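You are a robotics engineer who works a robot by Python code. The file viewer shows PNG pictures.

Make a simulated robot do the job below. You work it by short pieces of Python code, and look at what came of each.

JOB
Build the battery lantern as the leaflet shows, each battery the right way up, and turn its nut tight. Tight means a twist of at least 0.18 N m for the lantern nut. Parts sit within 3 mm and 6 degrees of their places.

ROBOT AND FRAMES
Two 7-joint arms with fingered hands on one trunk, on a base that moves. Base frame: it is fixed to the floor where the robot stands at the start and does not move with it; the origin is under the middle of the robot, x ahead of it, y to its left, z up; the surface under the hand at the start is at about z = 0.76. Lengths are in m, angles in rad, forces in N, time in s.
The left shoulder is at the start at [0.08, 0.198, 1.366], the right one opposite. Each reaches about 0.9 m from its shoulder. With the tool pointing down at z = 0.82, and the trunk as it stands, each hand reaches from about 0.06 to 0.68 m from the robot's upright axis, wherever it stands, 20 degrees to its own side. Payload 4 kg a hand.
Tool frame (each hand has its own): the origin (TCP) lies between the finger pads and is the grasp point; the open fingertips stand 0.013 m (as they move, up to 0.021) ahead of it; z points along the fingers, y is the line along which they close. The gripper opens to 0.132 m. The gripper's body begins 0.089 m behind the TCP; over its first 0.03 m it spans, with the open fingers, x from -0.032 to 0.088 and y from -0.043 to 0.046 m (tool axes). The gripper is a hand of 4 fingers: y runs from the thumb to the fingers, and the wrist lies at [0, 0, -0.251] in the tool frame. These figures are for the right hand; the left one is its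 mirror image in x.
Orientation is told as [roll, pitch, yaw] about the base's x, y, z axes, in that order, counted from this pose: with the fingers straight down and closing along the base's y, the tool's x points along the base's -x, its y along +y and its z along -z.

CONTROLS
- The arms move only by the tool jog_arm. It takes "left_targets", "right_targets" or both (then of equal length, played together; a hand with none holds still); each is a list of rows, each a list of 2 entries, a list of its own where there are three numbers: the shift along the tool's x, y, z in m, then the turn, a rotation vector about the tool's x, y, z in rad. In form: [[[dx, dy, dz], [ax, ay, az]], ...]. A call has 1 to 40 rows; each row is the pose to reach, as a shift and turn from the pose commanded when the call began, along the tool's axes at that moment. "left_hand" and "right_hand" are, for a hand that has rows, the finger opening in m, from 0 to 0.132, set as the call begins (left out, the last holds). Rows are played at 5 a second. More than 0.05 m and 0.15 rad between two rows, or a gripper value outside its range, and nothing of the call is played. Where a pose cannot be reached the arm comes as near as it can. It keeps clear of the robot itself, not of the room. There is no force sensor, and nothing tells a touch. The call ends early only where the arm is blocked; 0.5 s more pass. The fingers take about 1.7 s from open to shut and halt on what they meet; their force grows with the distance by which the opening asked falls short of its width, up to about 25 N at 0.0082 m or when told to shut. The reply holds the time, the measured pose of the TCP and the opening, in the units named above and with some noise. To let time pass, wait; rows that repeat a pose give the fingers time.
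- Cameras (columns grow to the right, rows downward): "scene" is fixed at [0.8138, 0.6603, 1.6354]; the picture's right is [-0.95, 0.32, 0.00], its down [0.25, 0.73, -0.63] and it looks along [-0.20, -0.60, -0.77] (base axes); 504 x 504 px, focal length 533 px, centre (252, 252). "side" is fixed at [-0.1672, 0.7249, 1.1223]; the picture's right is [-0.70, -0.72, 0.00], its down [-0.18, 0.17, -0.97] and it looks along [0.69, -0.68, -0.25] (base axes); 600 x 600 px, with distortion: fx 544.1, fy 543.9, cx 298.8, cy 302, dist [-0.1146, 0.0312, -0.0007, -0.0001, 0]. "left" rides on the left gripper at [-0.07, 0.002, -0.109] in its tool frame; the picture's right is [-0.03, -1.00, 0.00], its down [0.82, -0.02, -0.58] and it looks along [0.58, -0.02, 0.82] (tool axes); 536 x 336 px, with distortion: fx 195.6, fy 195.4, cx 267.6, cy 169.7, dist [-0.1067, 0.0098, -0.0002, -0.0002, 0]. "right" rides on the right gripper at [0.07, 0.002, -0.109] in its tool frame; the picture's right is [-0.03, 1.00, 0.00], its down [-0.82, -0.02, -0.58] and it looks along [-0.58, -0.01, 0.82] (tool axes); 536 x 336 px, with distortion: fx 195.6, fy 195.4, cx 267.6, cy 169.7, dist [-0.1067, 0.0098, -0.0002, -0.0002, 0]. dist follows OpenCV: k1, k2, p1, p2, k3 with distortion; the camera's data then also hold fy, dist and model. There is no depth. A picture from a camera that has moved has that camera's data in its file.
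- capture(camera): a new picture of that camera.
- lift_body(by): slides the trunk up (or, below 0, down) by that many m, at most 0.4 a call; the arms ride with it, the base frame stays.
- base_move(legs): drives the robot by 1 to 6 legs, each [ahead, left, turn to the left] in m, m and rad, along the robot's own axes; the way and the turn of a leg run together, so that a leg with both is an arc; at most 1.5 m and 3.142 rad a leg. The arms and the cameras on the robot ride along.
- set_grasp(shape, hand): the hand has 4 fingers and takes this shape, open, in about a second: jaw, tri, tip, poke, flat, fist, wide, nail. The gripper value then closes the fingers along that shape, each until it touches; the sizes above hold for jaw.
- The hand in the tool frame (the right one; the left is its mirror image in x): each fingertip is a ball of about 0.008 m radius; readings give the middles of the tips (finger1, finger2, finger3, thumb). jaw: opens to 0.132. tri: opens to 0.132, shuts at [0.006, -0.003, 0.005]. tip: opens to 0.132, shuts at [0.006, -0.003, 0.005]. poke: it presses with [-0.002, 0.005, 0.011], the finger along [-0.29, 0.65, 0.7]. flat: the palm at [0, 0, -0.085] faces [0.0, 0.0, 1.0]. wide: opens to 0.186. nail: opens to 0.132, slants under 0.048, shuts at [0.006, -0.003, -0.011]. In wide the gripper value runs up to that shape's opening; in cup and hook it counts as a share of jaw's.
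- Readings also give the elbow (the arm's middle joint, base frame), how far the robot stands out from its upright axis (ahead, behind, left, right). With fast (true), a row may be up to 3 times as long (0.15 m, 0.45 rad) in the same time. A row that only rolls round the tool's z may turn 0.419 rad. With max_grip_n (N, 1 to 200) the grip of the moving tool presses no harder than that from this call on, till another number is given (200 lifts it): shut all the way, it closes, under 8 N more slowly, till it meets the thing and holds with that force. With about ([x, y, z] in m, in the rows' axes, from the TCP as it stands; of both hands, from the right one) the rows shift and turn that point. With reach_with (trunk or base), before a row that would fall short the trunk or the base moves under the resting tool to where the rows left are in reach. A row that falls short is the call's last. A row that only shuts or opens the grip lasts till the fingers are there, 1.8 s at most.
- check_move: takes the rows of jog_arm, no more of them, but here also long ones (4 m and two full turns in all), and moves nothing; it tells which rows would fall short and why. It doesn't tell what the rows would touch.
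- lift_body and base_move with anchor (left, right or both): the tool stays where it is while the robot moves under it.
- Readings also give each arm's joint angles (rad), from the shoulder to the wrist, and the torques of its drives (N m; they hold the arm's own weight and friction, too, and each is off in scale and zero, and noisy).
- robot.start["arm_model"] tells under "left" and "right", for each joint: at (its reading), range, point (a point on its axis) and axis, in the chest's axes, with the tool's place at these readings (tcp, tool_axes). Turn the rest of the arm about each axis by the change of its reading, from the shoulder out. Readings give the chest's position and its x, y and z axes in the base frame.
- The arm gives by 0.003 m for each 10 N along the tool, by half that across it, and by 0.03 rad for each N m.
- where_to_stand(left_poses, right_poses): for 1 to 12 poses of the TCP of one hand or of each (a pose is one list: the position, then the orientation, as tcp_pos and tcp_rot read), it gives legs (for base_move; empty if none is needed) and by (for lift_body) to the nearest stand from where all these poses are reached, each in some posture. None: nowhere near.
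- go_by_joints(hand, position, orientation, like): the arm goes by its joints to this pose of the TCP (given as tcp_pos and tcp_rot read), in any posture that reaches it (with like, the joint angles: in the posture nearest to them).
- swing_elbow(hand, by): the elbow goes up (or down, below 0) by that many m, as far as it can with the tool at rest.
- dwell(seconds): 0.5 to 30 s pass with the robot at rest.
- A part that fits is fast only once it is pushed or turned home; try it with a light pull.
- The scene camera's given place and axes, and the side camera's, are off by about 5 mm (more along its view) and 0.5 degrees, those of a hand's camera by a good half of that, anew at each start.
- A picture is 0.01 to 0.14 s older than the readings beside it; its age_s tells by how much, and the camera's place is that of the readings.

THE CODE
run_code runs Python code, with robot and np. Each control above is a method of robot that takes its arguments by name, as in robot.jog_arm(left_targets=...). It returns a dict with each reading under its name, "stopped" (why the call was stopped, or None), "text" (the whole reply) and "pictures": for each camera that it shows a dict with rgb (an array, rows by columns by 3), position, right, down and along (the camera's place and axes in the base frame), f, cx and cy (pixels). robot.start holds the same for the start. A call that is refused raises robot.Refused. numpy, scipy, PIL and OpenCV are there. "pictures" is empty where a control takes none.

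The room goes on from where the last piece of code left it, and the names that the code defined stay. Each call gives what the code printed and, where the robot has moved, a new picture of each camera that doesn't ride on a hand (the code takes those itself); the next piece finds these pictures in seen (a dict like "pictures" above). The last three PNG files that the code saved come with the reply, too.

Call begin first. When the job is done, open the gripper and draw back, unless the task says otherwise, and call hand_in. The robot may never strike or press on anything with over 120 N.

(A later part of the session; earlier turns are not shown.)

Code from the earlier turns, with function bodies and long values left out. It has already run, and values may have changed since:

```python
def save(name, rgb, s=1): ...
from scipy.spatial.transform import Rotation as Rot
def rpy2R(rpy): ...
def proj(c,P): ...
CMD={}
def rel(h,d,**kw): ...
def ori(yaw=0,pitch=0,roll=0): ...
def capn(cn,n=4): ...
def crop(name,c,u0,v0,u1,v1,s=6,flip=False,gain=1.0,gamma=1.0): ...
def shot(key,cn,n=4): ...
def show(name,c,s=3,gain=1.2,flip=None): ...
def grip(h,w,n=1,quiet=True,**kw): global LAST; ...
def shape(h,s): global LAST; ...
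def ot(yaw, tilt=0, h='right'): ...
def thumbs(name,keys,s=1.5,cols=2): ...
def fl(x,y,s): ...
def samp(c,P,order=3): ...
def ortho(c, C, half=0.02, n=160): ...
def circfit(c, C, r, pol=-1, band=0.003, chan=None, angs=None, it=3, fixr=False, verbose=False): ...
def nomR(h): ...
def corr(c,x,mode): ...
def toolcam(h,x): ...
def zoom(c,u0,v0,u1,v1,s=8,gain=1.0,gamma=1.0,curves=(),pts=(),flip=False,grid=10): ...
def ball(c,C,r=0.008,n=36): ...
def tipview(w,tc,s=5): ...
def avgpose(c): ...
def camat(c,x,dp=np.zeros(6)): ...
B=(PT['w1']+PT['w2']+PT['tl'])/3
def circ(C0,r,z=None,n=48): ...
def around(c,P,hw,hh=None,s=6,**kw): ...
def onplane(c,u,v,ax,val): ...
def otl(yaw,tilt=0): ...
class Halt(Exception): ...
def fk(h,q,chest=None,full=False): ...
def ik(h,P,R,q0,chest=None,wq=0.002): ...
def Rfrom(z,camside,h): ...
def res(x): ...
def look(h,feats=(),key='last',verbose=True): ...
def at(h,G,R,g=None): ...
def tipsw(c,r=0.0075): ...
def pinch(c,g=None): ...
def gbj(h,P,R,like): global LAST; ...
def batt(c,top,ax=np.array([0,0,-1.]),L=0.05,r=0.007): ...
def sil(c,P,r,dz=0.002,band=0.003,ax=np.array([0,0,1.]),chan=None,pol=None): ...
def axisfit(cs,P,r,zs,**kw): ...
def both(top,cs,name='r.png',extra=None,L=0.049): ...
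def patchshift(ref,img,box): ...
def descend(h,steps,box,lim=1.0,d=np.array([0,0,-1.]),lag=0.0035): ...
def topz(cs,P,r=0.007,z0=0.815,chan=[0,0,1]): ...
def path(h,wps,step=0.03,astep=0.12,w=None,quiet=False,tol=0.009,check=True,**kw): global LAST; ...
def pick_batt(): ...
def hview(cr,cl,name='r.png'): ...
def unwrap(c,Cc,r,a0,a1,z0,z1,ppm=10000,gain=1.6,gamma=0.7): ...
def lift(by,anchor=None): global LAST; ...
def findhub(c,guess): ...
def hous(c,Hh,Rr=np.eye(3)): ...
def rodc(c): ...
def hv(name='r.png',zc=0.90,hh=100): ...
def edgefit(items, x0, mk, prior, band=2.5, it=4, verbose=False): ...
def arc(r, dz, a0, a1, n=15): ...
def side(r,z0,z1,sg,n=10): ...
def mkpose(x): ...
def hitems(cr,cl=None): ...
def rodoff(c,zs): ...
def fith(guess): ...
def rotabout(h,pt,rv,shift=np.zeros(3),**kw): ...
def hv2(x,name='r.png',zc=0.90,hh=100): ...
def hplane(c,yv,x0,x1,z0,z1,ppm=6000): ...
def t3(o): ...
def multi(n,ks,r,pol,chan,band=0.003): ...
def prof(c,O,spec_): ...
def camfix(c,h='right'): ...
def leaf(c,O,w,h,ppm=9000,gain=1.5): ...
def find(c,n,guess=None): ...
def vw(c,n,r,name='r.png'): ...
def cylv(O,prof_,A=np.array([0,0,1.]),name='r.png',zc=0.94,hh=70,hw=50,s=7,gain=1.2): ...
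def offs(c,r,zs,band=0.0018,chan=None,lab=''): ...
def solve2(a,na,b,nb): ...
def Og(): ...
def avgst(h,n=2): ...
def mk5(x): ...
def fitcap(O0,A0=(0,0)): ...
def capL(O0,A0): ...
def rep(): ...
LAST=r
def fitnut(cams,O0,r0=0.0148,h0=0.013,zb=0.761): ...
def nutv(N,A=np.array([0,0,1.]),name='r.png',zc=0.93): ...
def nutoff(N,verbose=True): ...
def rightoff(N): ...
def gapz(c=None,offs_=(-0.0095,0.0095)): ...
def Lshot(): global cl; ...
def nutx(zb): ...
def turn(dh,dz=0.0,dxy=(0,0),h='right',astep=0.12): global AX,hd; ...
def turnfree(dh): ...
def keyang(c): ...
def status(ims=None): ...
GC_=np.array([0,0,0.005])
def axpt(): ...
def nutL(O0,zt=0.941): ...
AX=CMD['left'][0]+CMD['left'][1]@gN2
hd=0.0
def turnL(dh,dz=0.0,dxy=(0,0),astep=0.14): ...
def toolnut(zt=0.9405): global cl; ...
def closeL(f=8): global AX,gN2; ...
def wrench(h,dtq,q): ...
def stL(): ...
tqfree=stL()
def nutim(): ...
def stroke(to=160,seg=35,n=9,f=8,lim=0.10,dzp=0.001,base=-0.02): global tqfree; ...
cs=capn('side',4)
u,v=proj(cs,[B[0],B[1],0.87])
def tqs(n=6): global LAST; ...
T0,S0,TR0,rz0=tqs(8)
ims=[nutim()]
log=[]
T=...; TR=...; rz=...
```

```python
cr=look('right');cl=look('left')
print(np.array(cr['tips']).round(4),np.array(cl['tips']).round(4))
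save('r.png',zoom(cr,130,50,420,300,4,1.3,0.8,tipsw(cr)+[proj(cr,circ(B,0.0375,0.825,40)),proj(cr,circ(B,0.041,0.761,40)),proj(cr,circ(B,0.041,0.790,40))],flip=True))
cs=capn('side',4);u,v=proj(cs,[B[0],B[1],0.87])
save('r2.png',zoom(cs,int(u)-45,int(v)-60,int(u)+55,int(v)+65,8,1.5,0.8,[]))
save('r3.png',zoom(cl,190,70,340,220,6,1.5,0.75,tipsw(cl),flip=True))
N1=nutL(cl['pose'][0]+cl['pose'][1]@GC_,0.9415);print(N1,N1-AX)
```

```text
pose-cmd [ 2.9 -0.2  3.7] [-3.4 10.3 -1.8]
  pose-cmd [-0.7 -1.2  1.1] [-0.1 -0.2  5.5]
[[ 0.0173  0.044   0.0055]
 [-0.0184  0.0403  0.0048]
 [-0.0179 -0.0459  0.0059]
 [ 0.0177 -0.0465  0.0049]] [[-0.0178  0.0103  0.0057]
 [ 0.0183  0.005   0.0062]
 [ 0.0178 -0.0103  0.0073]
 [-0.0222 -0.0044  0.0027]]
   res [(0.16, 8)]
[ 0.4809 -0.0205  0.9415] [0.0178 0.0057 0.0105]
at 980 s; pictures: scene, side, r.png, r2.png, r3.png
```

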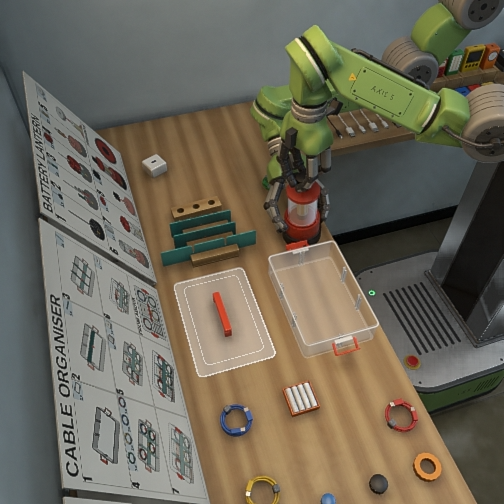

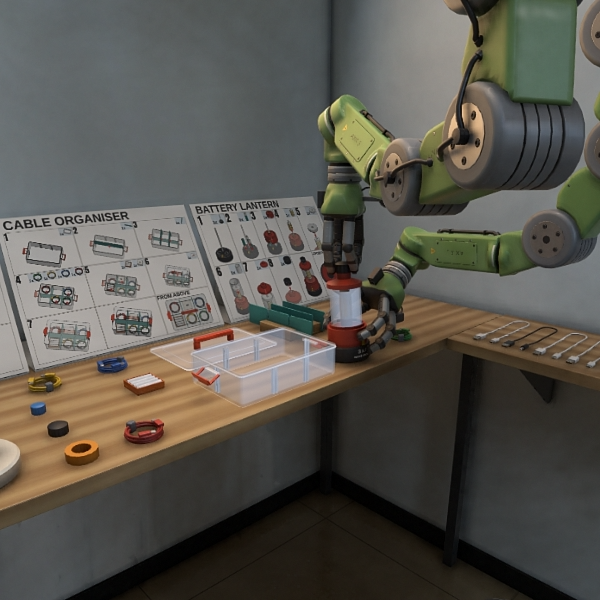

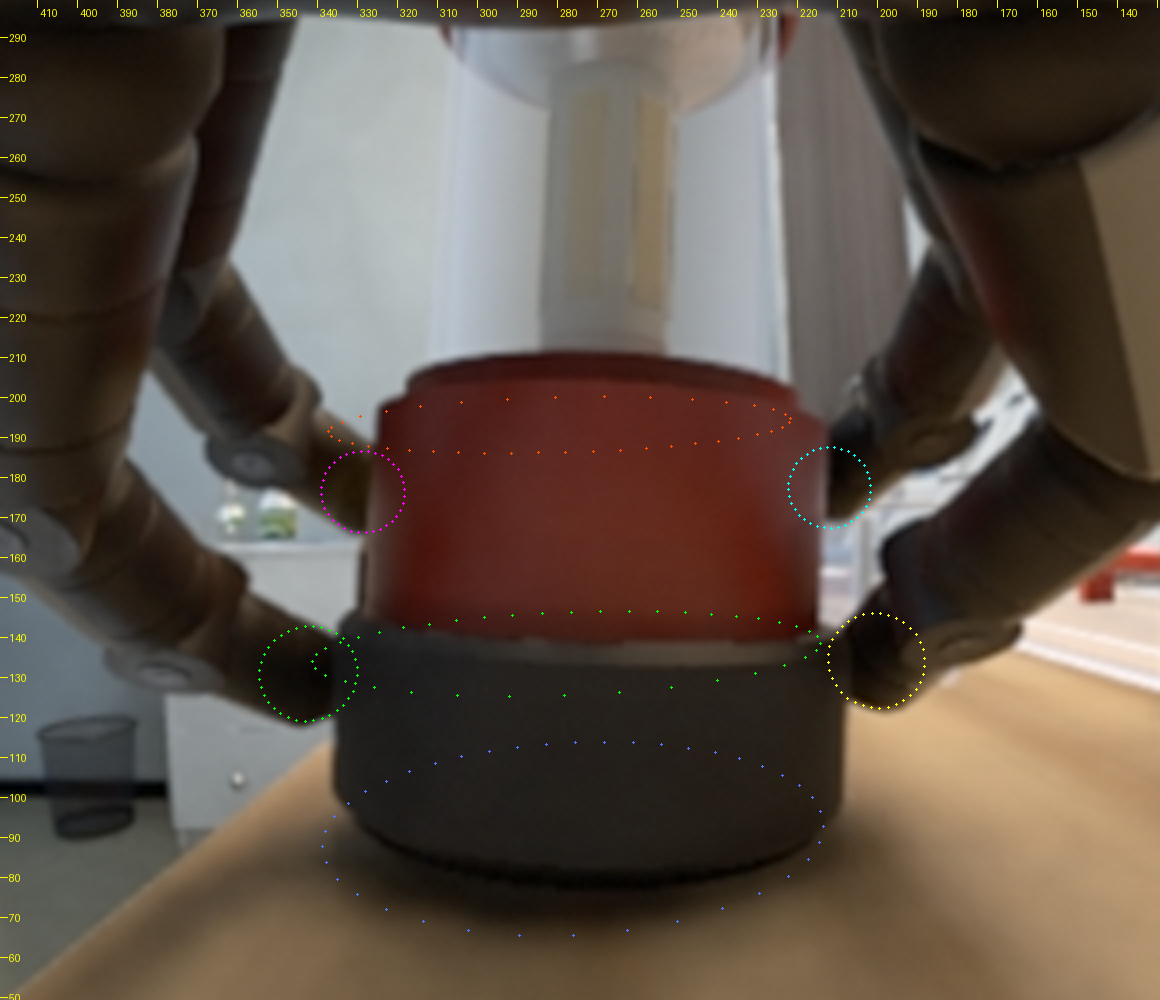

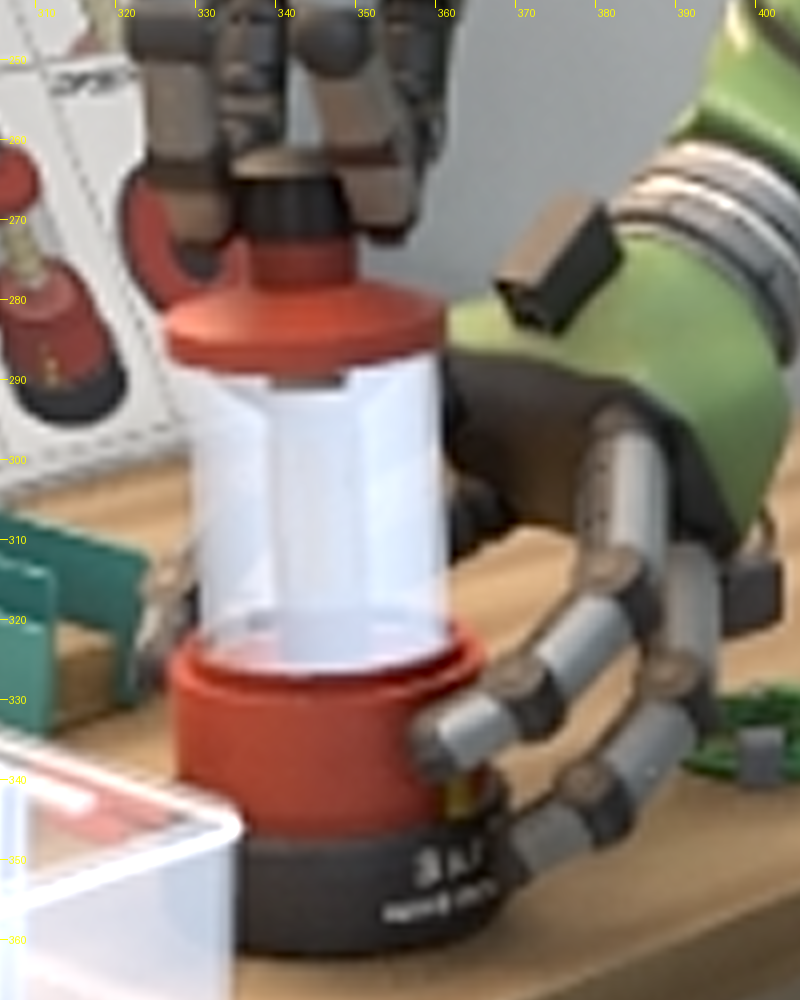

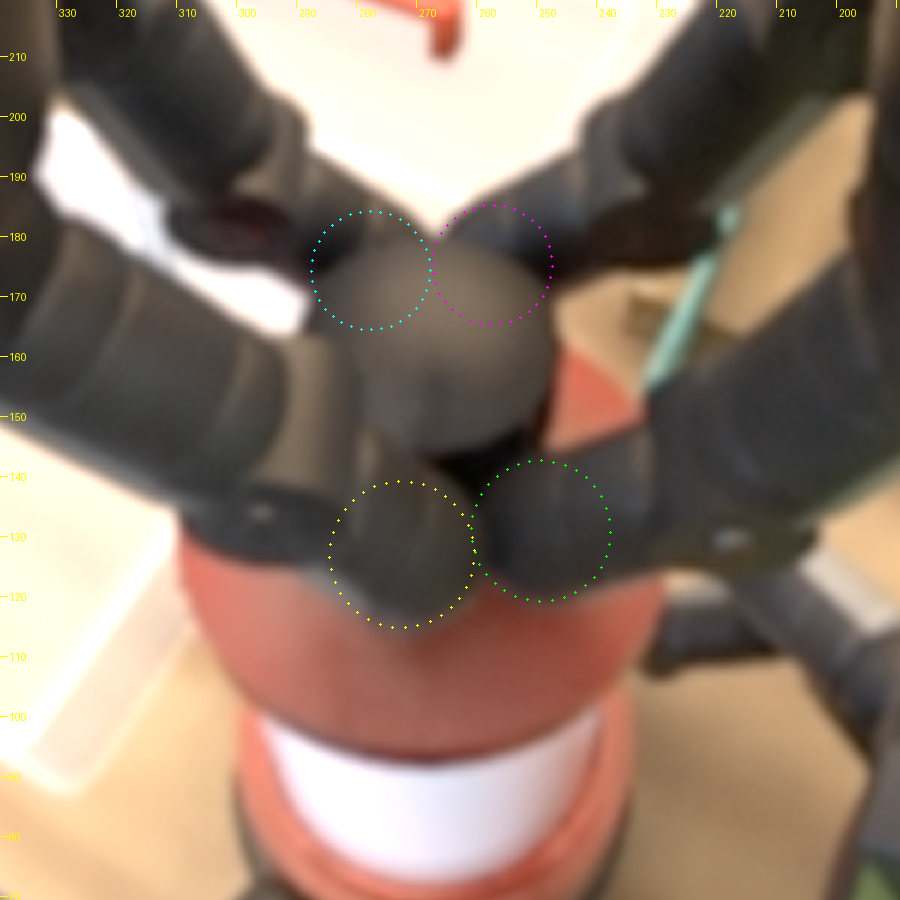

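```python
AXtrue=AX.copy()
gN2=GC_.copy();AX=CMD['left'][0]+CMD['left'][1]@gN2;d=AXtrue-AX;print(d)
for k in range(4):
    turnL(0,-0.0003,d[:2]/4)
    T,S,TR,rz=tqs(2);t=np.array(LAST['left_fingertips'])
    print('dL',(T-T0).round(2),'dR',(TR-TR0).round(2),np.round(t[:,:2].ravel()*1e3,1))
cr=look('right');cl=look('left')
save('r.png',zoom(cr,130,50,420,300,4,1.3,0.8,tipsw(cr)+[proj(cr,circ(B,0.0375,0.825,40)),proj(cr,circ(B,0.041,0.761,40)),proj(cr,circ(B,0.041,0.790,40))],flip=True))
cs=capn('side',4);u,v=proj(cs,[B[0],B[1],0.87])
save('r2.png',zoom(cs,int(u)-45,int(v)-60,int(u)+55,int(v)+65,8,1.5,0.8,[]))
```

```text
[-0.0169 -0.0064  0.    ]
dL [ 0.9   2.75  1.42  0.41 -0.6  -0.48 -0.15] dR [ 0.28 -2.34 -1.84 -1.17 -0.96 -1.24 -0.23] [-17.8  10.3  18.3   5.   17.8 -10.3 -22.2  -4.4]
dL [ 0.44  2.22  1.46  0.3  -0.2  -0.38 -0.15] dR [ 0.09 -0.86 -0.71 -0.57 -0.44 -0.66 -0.08] [-17.8  10.3  18.3   5.   17.8 -10.3 -22.2  -4.4]
dL [ 0.04  0.9   0.5  -0.1   0.08 -0.26 -0.11] dR [0.26 1.54 1.   0.6  0.32 0.29 0.03] [-17.8  10.3  18.3   5.   17.8 -10.3 -22.2  -4.4]
dL [-0.41 -1.07 -1.21 -0.54  0.43 -0.06 -0.07] dR [0.43 2.16 1.8  1.22 0.53 0.79 0.22] [-17.8  10.3  18.3   5.   17.8 -10.3 -22.2  -4.4]
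  pose-cmd [-0.1 -0.9  1.2] [-4.2 -9.4  0.1]
  pose-cmd [ 1.7 -1.8  0.5] [ 1.3 -2.8  7.4]
at 988 s; pictures: scene, side, r.png, r2.png
```

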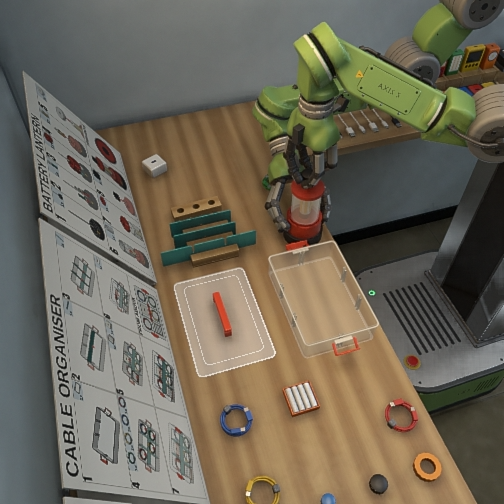

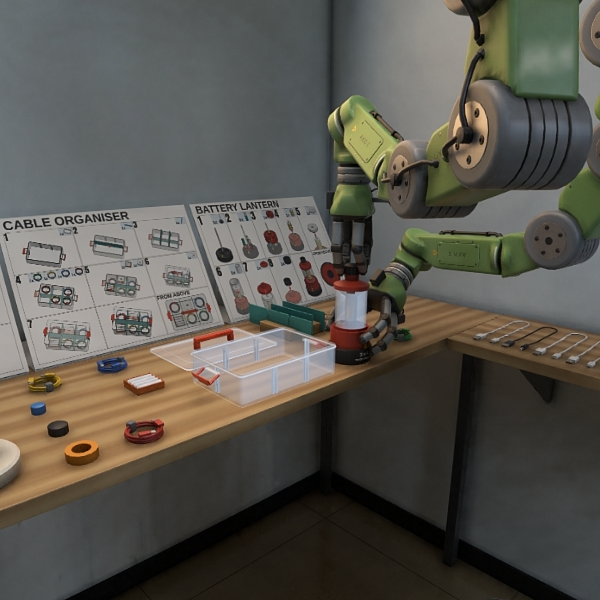

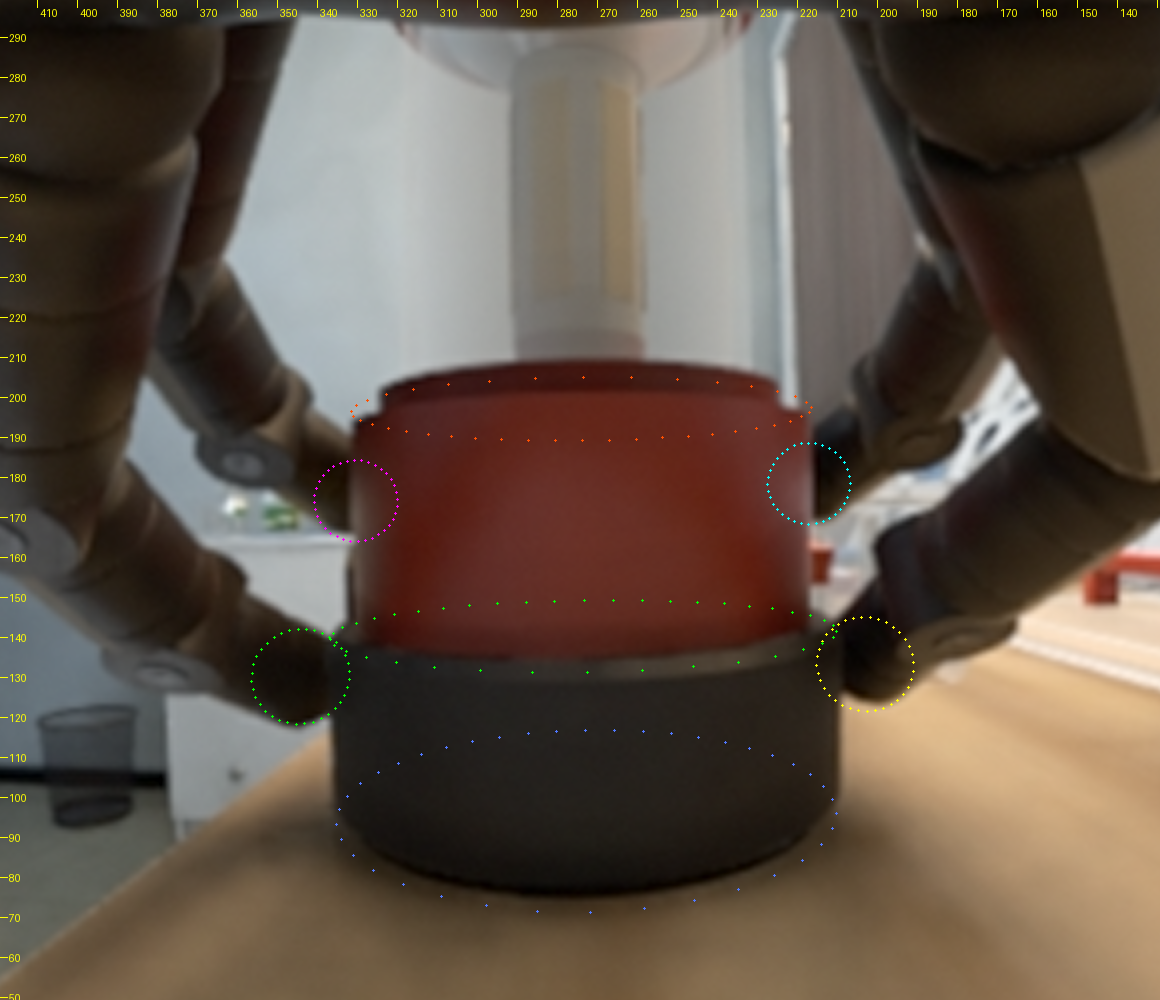

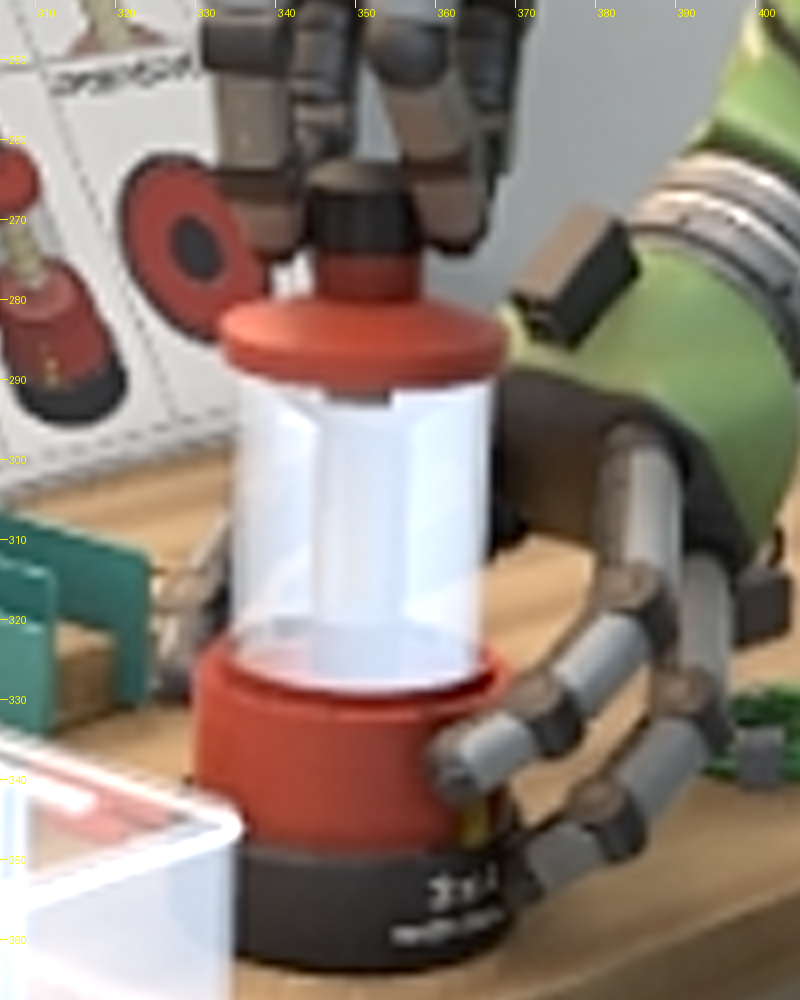

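```python
grip('right',0.095,3,quiet=True,max_grip_n=5)
grip('left',0.04,5,quiet=True)
robot.dwell(seconds=0.5)
cr=look('right')
s=[sil(cr,[B[0],B[1],z],r,band=0.004) for r,z in((0.0375,0.815),(0.041,0.772))];print([np.round(np.array(q[:2])*1e3,2) for q in s],pinch(cr,GC_))
grip('right',0.05,5,quiet=False,max_grip_n=5)
grip('right',0.05,3,quiet=False,max_grip_n=16)
turnL(0,0.9315-AX[2]-0.001)
Na,da=toolnut(0.9415)
turnL(90);Nb,db=toolnut(0.9415)
save('r.png',zoom(cl,190,90,340,220,6,1.3,0.8,tipsw(cl)+[proj(cl,circ(Nb,0.0146,n=24)),proj(cl,circ(Nb,0.033,0.9047,40))],flip=True))
print(AX)
```

```text
pose-cmd [ 0.7 -1.5  2.3] [-0.2 -2.4  2.2]
[array([ 2.1 , 39.34]), array([ 0.52, 43.96])] [ 0.4642 -0.0255  0.7998]
right w 0.0738 [[0.0186, 0.0467, 0.0053], [-0.0169, 0.0432, 0.0052], [-0.0176, -0.0411, 0.0049], [0.0179, -0.0475, 0.0051]] None
right w 0.0715 [[0.0176, 0.0464, 0.0054], [-0.0183, 0.0415, 0.0044], [-0.0176, -0.0411, 0.0049], [0.0186, -0.0453, 0.0048]] None
   res [(-0.04, 17)]
hd 25.0 nut in tool mm [ 2.1 -0.7 -4.8] world [ 0.4665 -0.0254  0.9415] tip z 0.9317 j [-0.532, -0.105, 1.197, 0.878, 1.051, -2.587, 0.456]
   res [(0.05, 15)]
hd 115.0 nut in tool mm [-1.   0.4 -5.9] world [ 0.4645 -0.0275  0.9415] tip z 0.9306 j [-0.534, -0.185, 1.485, 0.553, 0.869, -2.353, 1.85]
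[ 0.4631 -0.0262  0.9305]
at 1000 s; pictures: scene, side, r.png
```

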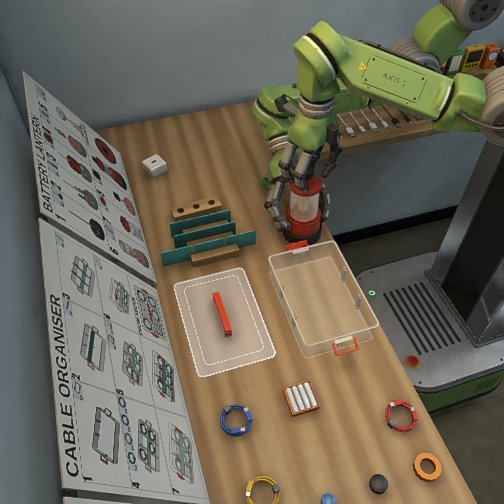

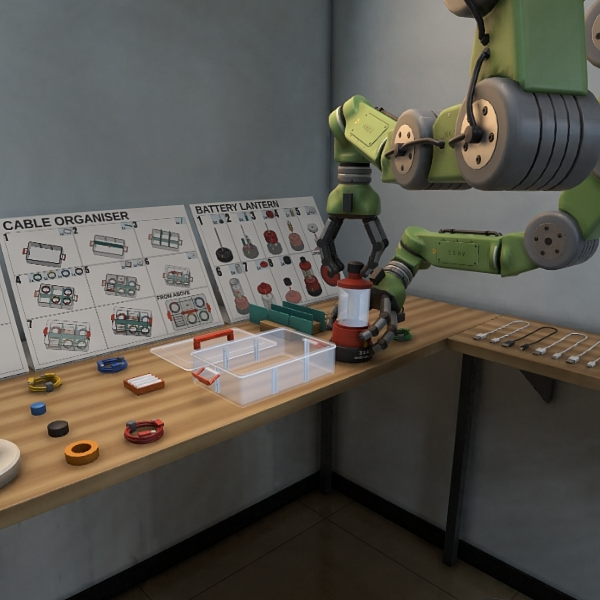

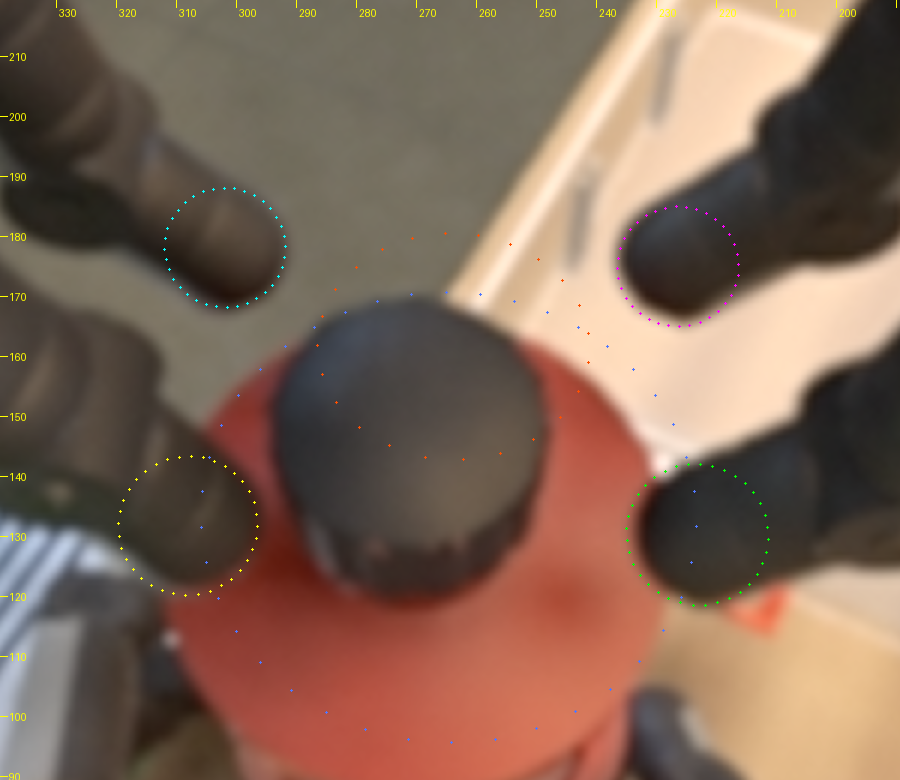

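```python
cs=capn('side',3);u,v=proj(cs,[B[0],B[1],0.87]);a=zoom(cs,int(u)-45,int(v)-60,int(u)+55,int(v)+65,7,1.5,0.8,[])
grip('right',0.05,2,quiet=False,max_grip_n=5)
grip('right',0.076,3,quiet=False)
grip('right',0.082,3,quiet=True)
grip('right',0.095,3,quiet=True)
robot.dwell(seconds=0.5)
cs=capn('side',3);b=zoom(cs,int(u)-45,int(v)-60,int(u)+55,int(v)+65,7,1.5,0.8,[])
save('r2.png',np.hstack([a,b]))
cr=look('right')
s=[sil(cr,[B[0],B[1],z],r,band=0.004) for r,z in((0.029,0.86),(0.0375,0.815),(0.041,0.772))];print([np.round(np.array(q[:2])*1e3,2) for q in s],pinch(cr,GC_))
save('r3.png',zoom(cr,130,50,420,300,4,1.3,0.8,tipsw(cr)+[proj(cr,circ(B,0.0375,0.825,40)),proj(cr,circ(B,0.041,0.761,40)),proj(cr,circ(B,0.041,0.790,40))],flip=True))
Nb,db=toolnut(0.9415)
save('r.png',zoom(cl,190,90,340,220,6,1.3,0.8,tipsw(cl)+[proj(cl,circ(Nb,0.0146,n=24)),proj(cl,circ(Nb,0.033,0.9047,40))],flip=True))
```

```text
right w 0.0723 [[0.0181, 0.0473, 0.0051], [-0.0179, 0.041, 0.0053], [-0.0185, -0.0402, 0.0056], [0.0189, -0.0457, 0.0056]] None
right w 0.0752 [[0.0177, 0.0494, 0.0044], [-0.0173, 0.0429, 0.0064], [-0.0183, -0.0419, 0.0063], [0.0193, -0.0474, 0.0052]] None
  pose-cmd [ 1.7 -1.4  1.9] [ 0.8 -2.7  2.8]
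[array([ 0.4 , 30.69]), array([-0.04, 39.75]), array([-0.29, 45.2 ])] [ 0.4652 -0.0254  0.7994]
   res [(-0.07, 24)]
hd 115.0 nut in tool mm [-1.9 -1.  -6.1] world [ 0.4639 -0.0291  0.9415] tip z 0.9304 j [-0.536, -0.187, 1.485, 0.555, 0.869, -2.354, 1.848]
at 1005 s; pictures: scene, side, r2.png, r3.png, r.png
```

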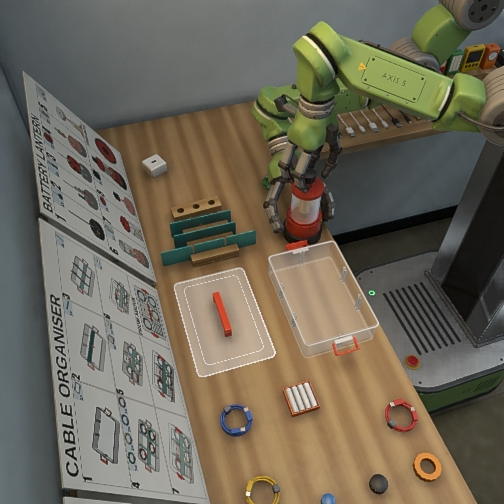

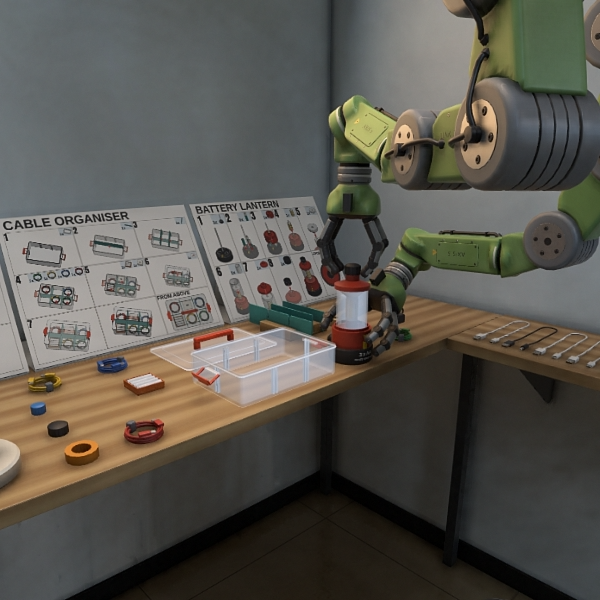

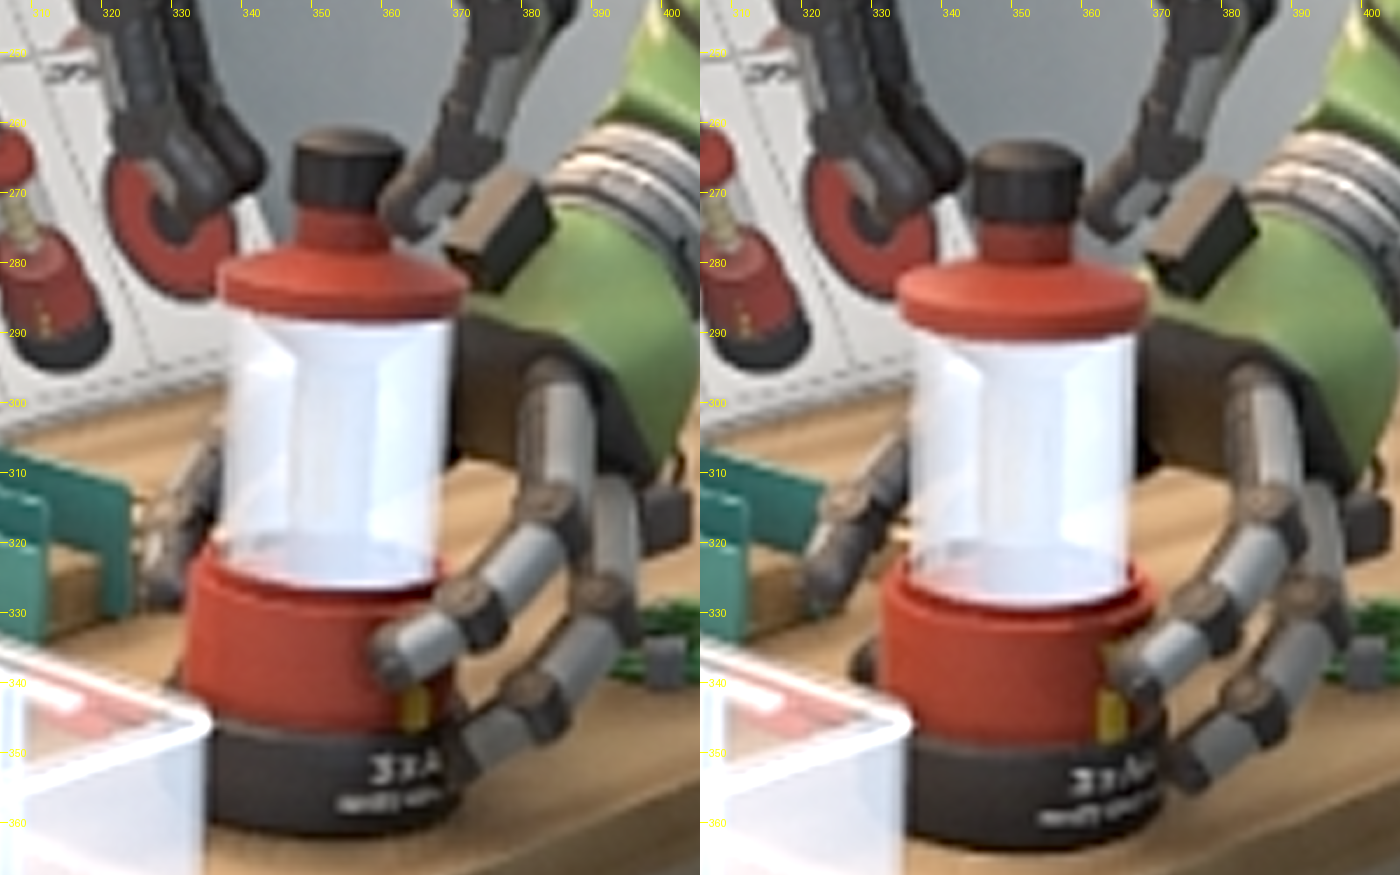

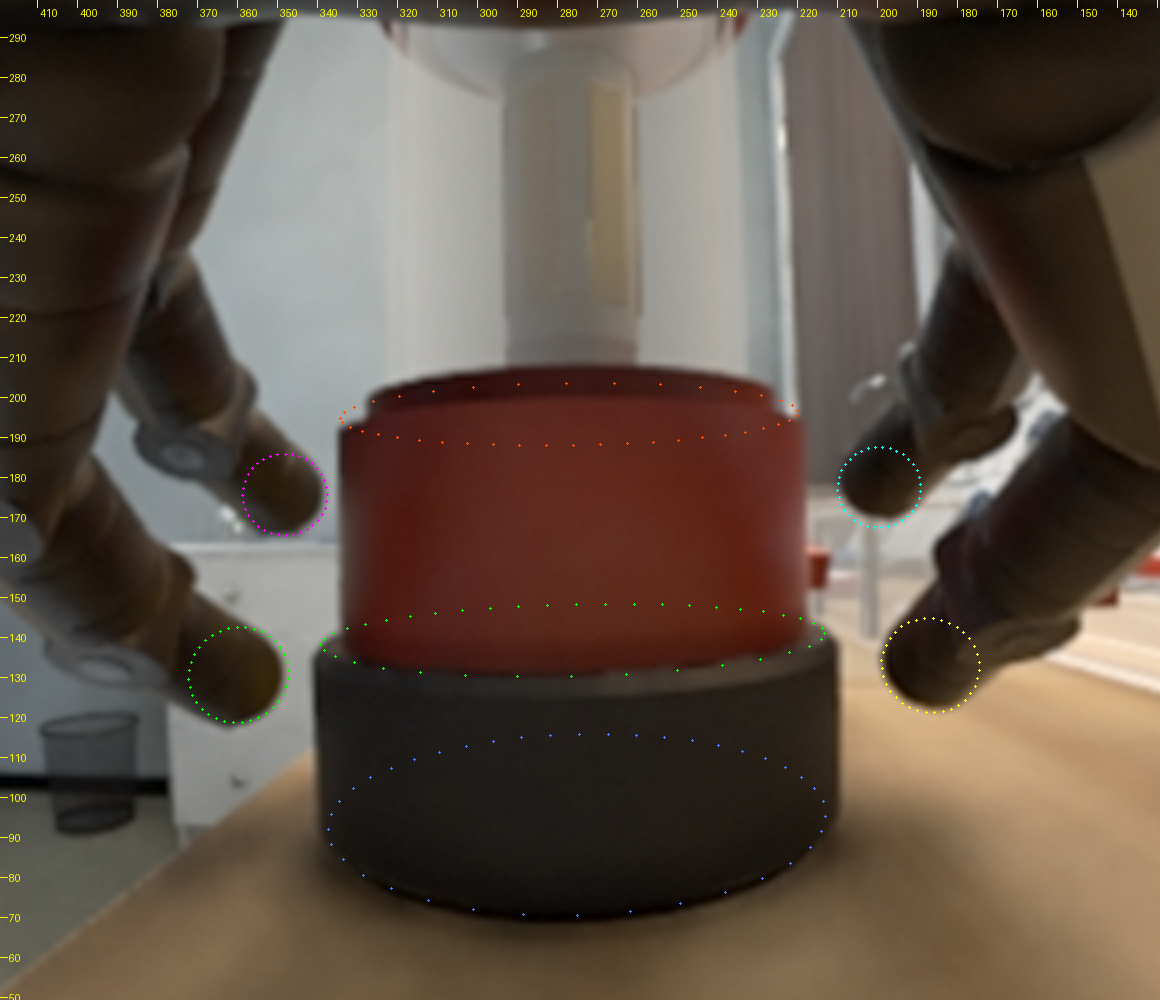

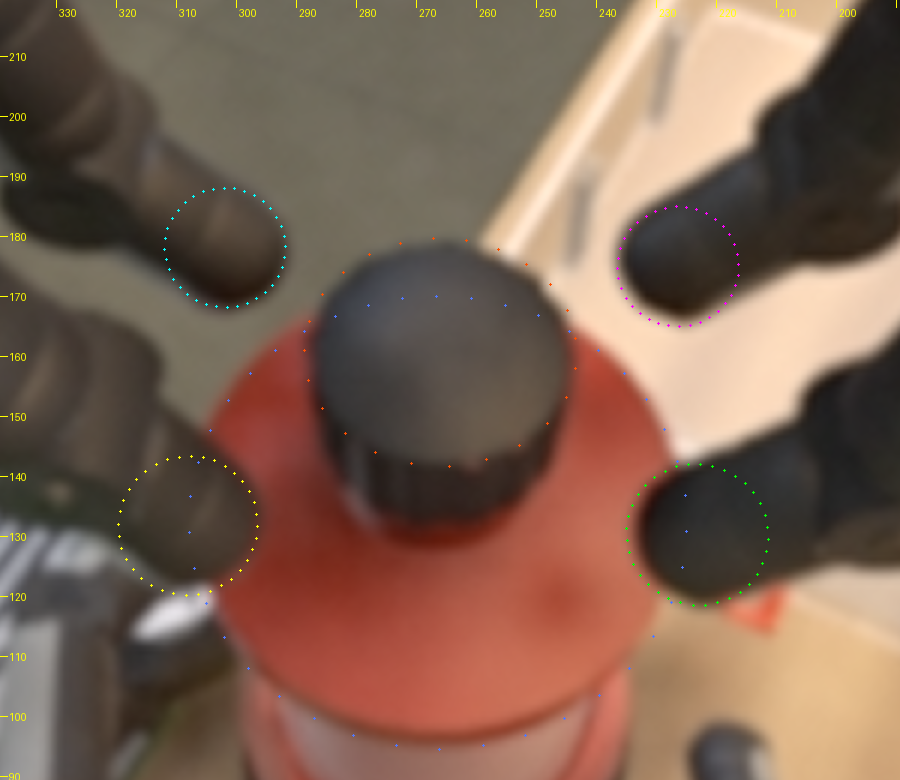

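```python
d=Nb-pinch(cl,GC_);print(d)
B[:2]=[0.4639,-0.0298]
rel('right',[-0.0008,-0.0045,-0.001],quiet=True,check=False)
turnL(25,0.0008,d[:2])
Nb,db=toolnut(0.9412)
d=Nb-pinch(cl,GC_);print(d)
turnL(-5,0,d[:2]*0.7)
T0,S0,TR0,rz0=tqs(8);print('free',T0.round(3),S0.round(3),TR0.round(2),round(rz0,4))
grip('left',0.02,3,quiet=True,max_grip_n=5)
grip('left',0.0,5,quiet=False,max_grip_n=6)
grip('right',0.05,5,quiet=False,max_grip_n=5)
grip('right',0.05,3,quiet=False,max_grip_n=12)
grip('left',0.0,4,quiet=False,max_grip_n=25)
T,S,TR,rz=tqs(4);print('grip',(T-T0).round(3),(TR-TR0).round(2),round(rz-rz0,4))
cs=capn('side',3);save('r2.png',zoom(cs,int(u)-45,int(v)-60,int(u)+55,int(v)+65,7,1.5,0.8,[]))
cl=look('left');save('r.png',zoom(cl,210,105,320,205,8,1.6,0.75,tipsw(cl),flip=True))
```

```text
[-0.0001 -0.0022  0.0111]
   res [(-0.04, 24)]
hd 140.0 nut in tool mm [ 1.2 -0.2 -4. ] world [ 0.4636 -0.0287  0.9412] tip z 0.9322 j [-0.534, -0.187, 1.557, 0.447, 0.833, -2.292, 2.251]
[-0.0011  0.0006  0.009 ]
free [-0.024 14.381 17.665  4.301  0.084  0.008 -0.016] [0.027 0.064 0.068 0.041 0.012 0.008 0.017] [-0.24  8.2   9.88  6.16  0.79  0.41 -0.25] 0.0104
left w 0.0045 [[-0.0179, 0.0069, 0.0046], [0.0177, 0.0112, 0.0039], [0.0184, -0.0111, 0.0048], [-0.0196, -0.0072, 0.0042]] None
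right w 0.0747 [[0.0174, 0.0454, 0.0055], [-0.0173, 0.0422, 0.0054], [-0.0183, -0.0445, 0.0053], [0.019, -0.0466, 0.0048]] None
right w 0.0732 [[0.0182, 0.044, 0.0055], [-0.0173, 0.0422, 0.0054], [-0.0181, -0.0441, 0.0049], [0.019, -0.0466, 0.0048]] None
left w 0.0002 [[-0.0182, 0.0087, 0.0074], [0.0189, 0.0087, 0.0051], [0.0179, -0.0094, 0.0067], [-0.0203, -0.0052, 0.005]] None
grip [ 0.149  2.224  2.453  0.759 -0.126 -0.198  0.181] [ 0.5   0.1   0.29  0.32 -0.12  0.28  0.04] -0.012
  pose-cmd [ 1.8 -0.7 -0. ] [ 1.7 -3.7 -1.2]
at 1022 s; pictures: scene, side, r2.png, r.png
```

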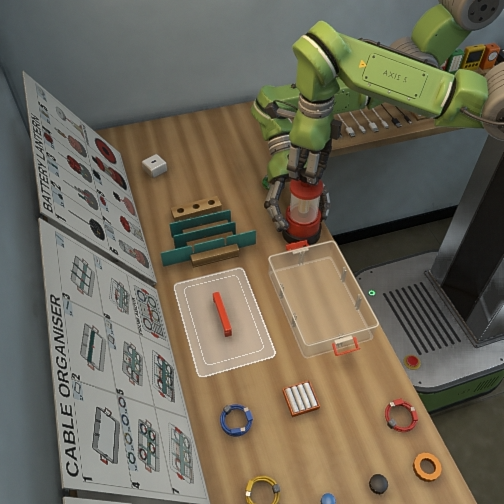

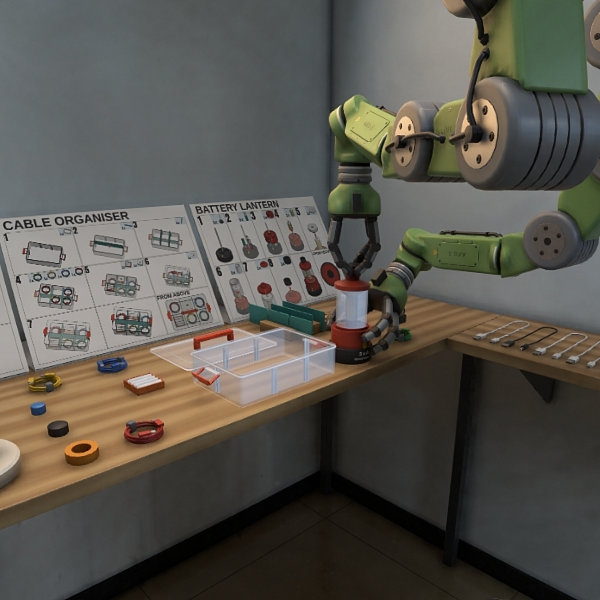

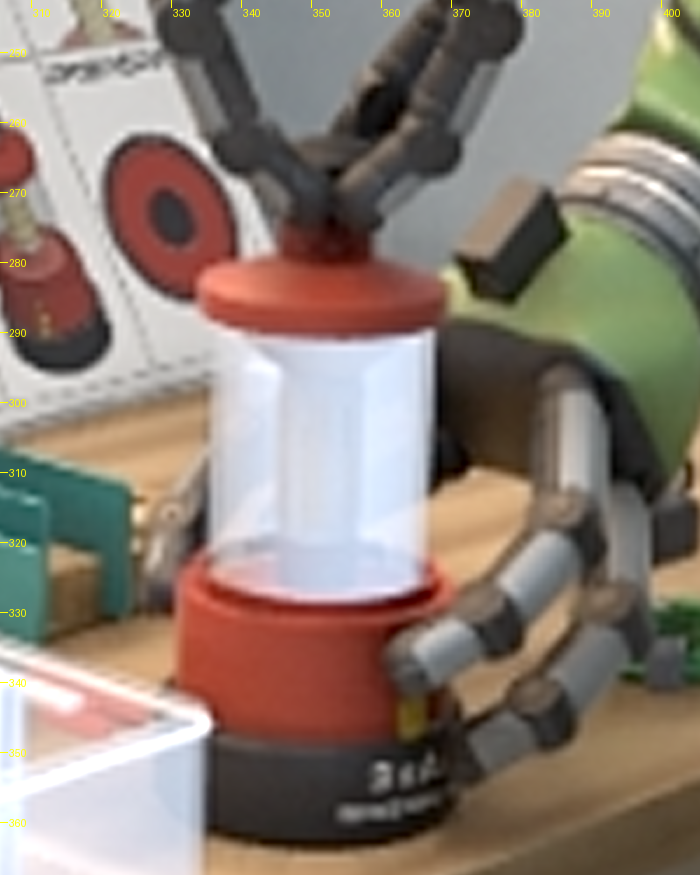

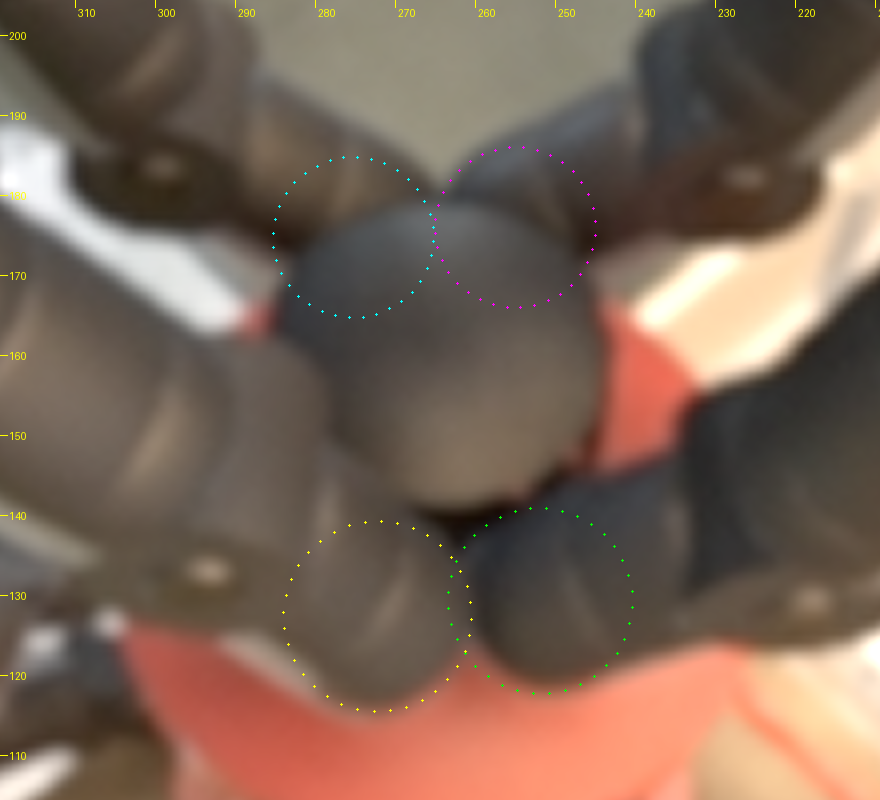

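```python
def nutim2():
    c=capn('left',2);return zoom(c,232,125,296,189,5,2.2,0.7,[],flip=True)
ims=[nutim2()];log=[]
turnL(0,-0.001)
def tight(n,stepd=5,lim=0.30):
    for k in range(n):
        turnL(-stepd,astep=0.05)
        T,S,TR,rz=tqs(3);t=np.array(LAST['left_fingertips'])
        print(round(hd),'dL',(T-T0).round(2),'dR',(TR-TR0).round(2),'rz',round(rz-rz0,4),np.round(t[:,:2].ravel()*1e3,1));log.append((hd,T-T0,TR-TR0,rz-rz0));ims.append(nutim2())
        if T[6]-T0[6]<-lim: print('limit');break
        if np.abs((T-T0)[4:6]).max()>0.9: print('side load');break
def sheet():
    I=ims[-10:]
    while len(I)<10: I.append(I[-1]*0)
    save('r.png',np.vstack([np.hstack(I[:5]),np.hstack(I[5:10])]))
tight(9);sheet()
cs=capn('side',3);save('r2.png',zoom(cs,int(u)-45,int(v)-60,int(u)+55,int(v)+65,7,1.5,0.8,[]))
```

```text
130 dL [-0.01  0.7   0.81  0.28  0.01 -0.04 -0.08] dR [ 0.06 -0.36 -0.35 -0.37 -0.06 -0.26 -0.04] rz -0.0074 [-18.5   9.6  18.2   6.7  16.9  -8.4 -22.   -4.7]
125 dL [-0.2   0.63  0.73  0.21  0.11 -0.02 -0.14] dR [ 0.08  0.17 -0.03 -0.09 -0.02 -0.06 -0.08] rz -0.0005 [-18.5   9.6  17.5   7.4  16.9  -8.4 -21.9  -4. ]
120 dL [-0.32  0.36  0.44  0.13  0.2  -0.04 -0.18] dR [ 0.01  0.26  0.06 -0.02  0.05 -0.   -0.07] rz -0.0022 [-18.5   9.6  18.4   6.1  16.9  -8.4 -21.9  -4. ]
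115 dL [-0.26  0.45  0.4   0.07  0.27 -0.03 -0.19] dR [ 0.08  0.36  0.09 -0.06  0.04  0.05 -0.05] rz 0.0001 [-18.5   9.1  18.4   6.1  17.6  -8.5 -23.5  -3.6]
110 dL [-0.43  0.38  0.45  0.16  0.34  0.07 -0.16] dR [-0.02  0.34  0.09 -0.1   0.03  0.08 -0.04] rz 0.001 [-18.1  11.2  18.4   6.1  18.1  -8.7 -23.   -3.3]
105 dL [-0.39  0.22  0.14  0.02  0.37  0.13 -0.09] dR [ 0.2   0.67  0.21 -0.04  0.03  0.21  0.  ] rz -0.0051 [-18.1  11.2  18.4   6.1  18.1  -8.7 -23.9  -1.8]
100 dL [-0.43 -1.1  -1.39 -0.46  0.49  0.34  0.01] dR [0.12 0.75 0.41 0.03 0.12 0.33 0.04] rz -0.0045 [-17.9  12.   18.6   6.3  18.1  -8.7 -22.5  -0.6]
95 dL [-0.26 -1.05 -1.26 -0.36  0.29  0.14  0.01] dR [0.47 1.07 0.57 0.28 0.19 0.4  0.02] rz -0.0109 [-18.5  11.4  18.3   5.2  18.1  -8.7 -22.6  -0.2]
90 dL [-0.04  0.31  0.51  0.28  0.14  0.08  0.02] dR [ 0.33  0.89  0.52  0.21  0.21  0.28 -0.02] rz -0.0066 [-18.4  12.7  18.3   5.2  18.1  -8.7 -23.2   0.4]
at 1042 s; pictures: scene, side, r.png, r2.png
```

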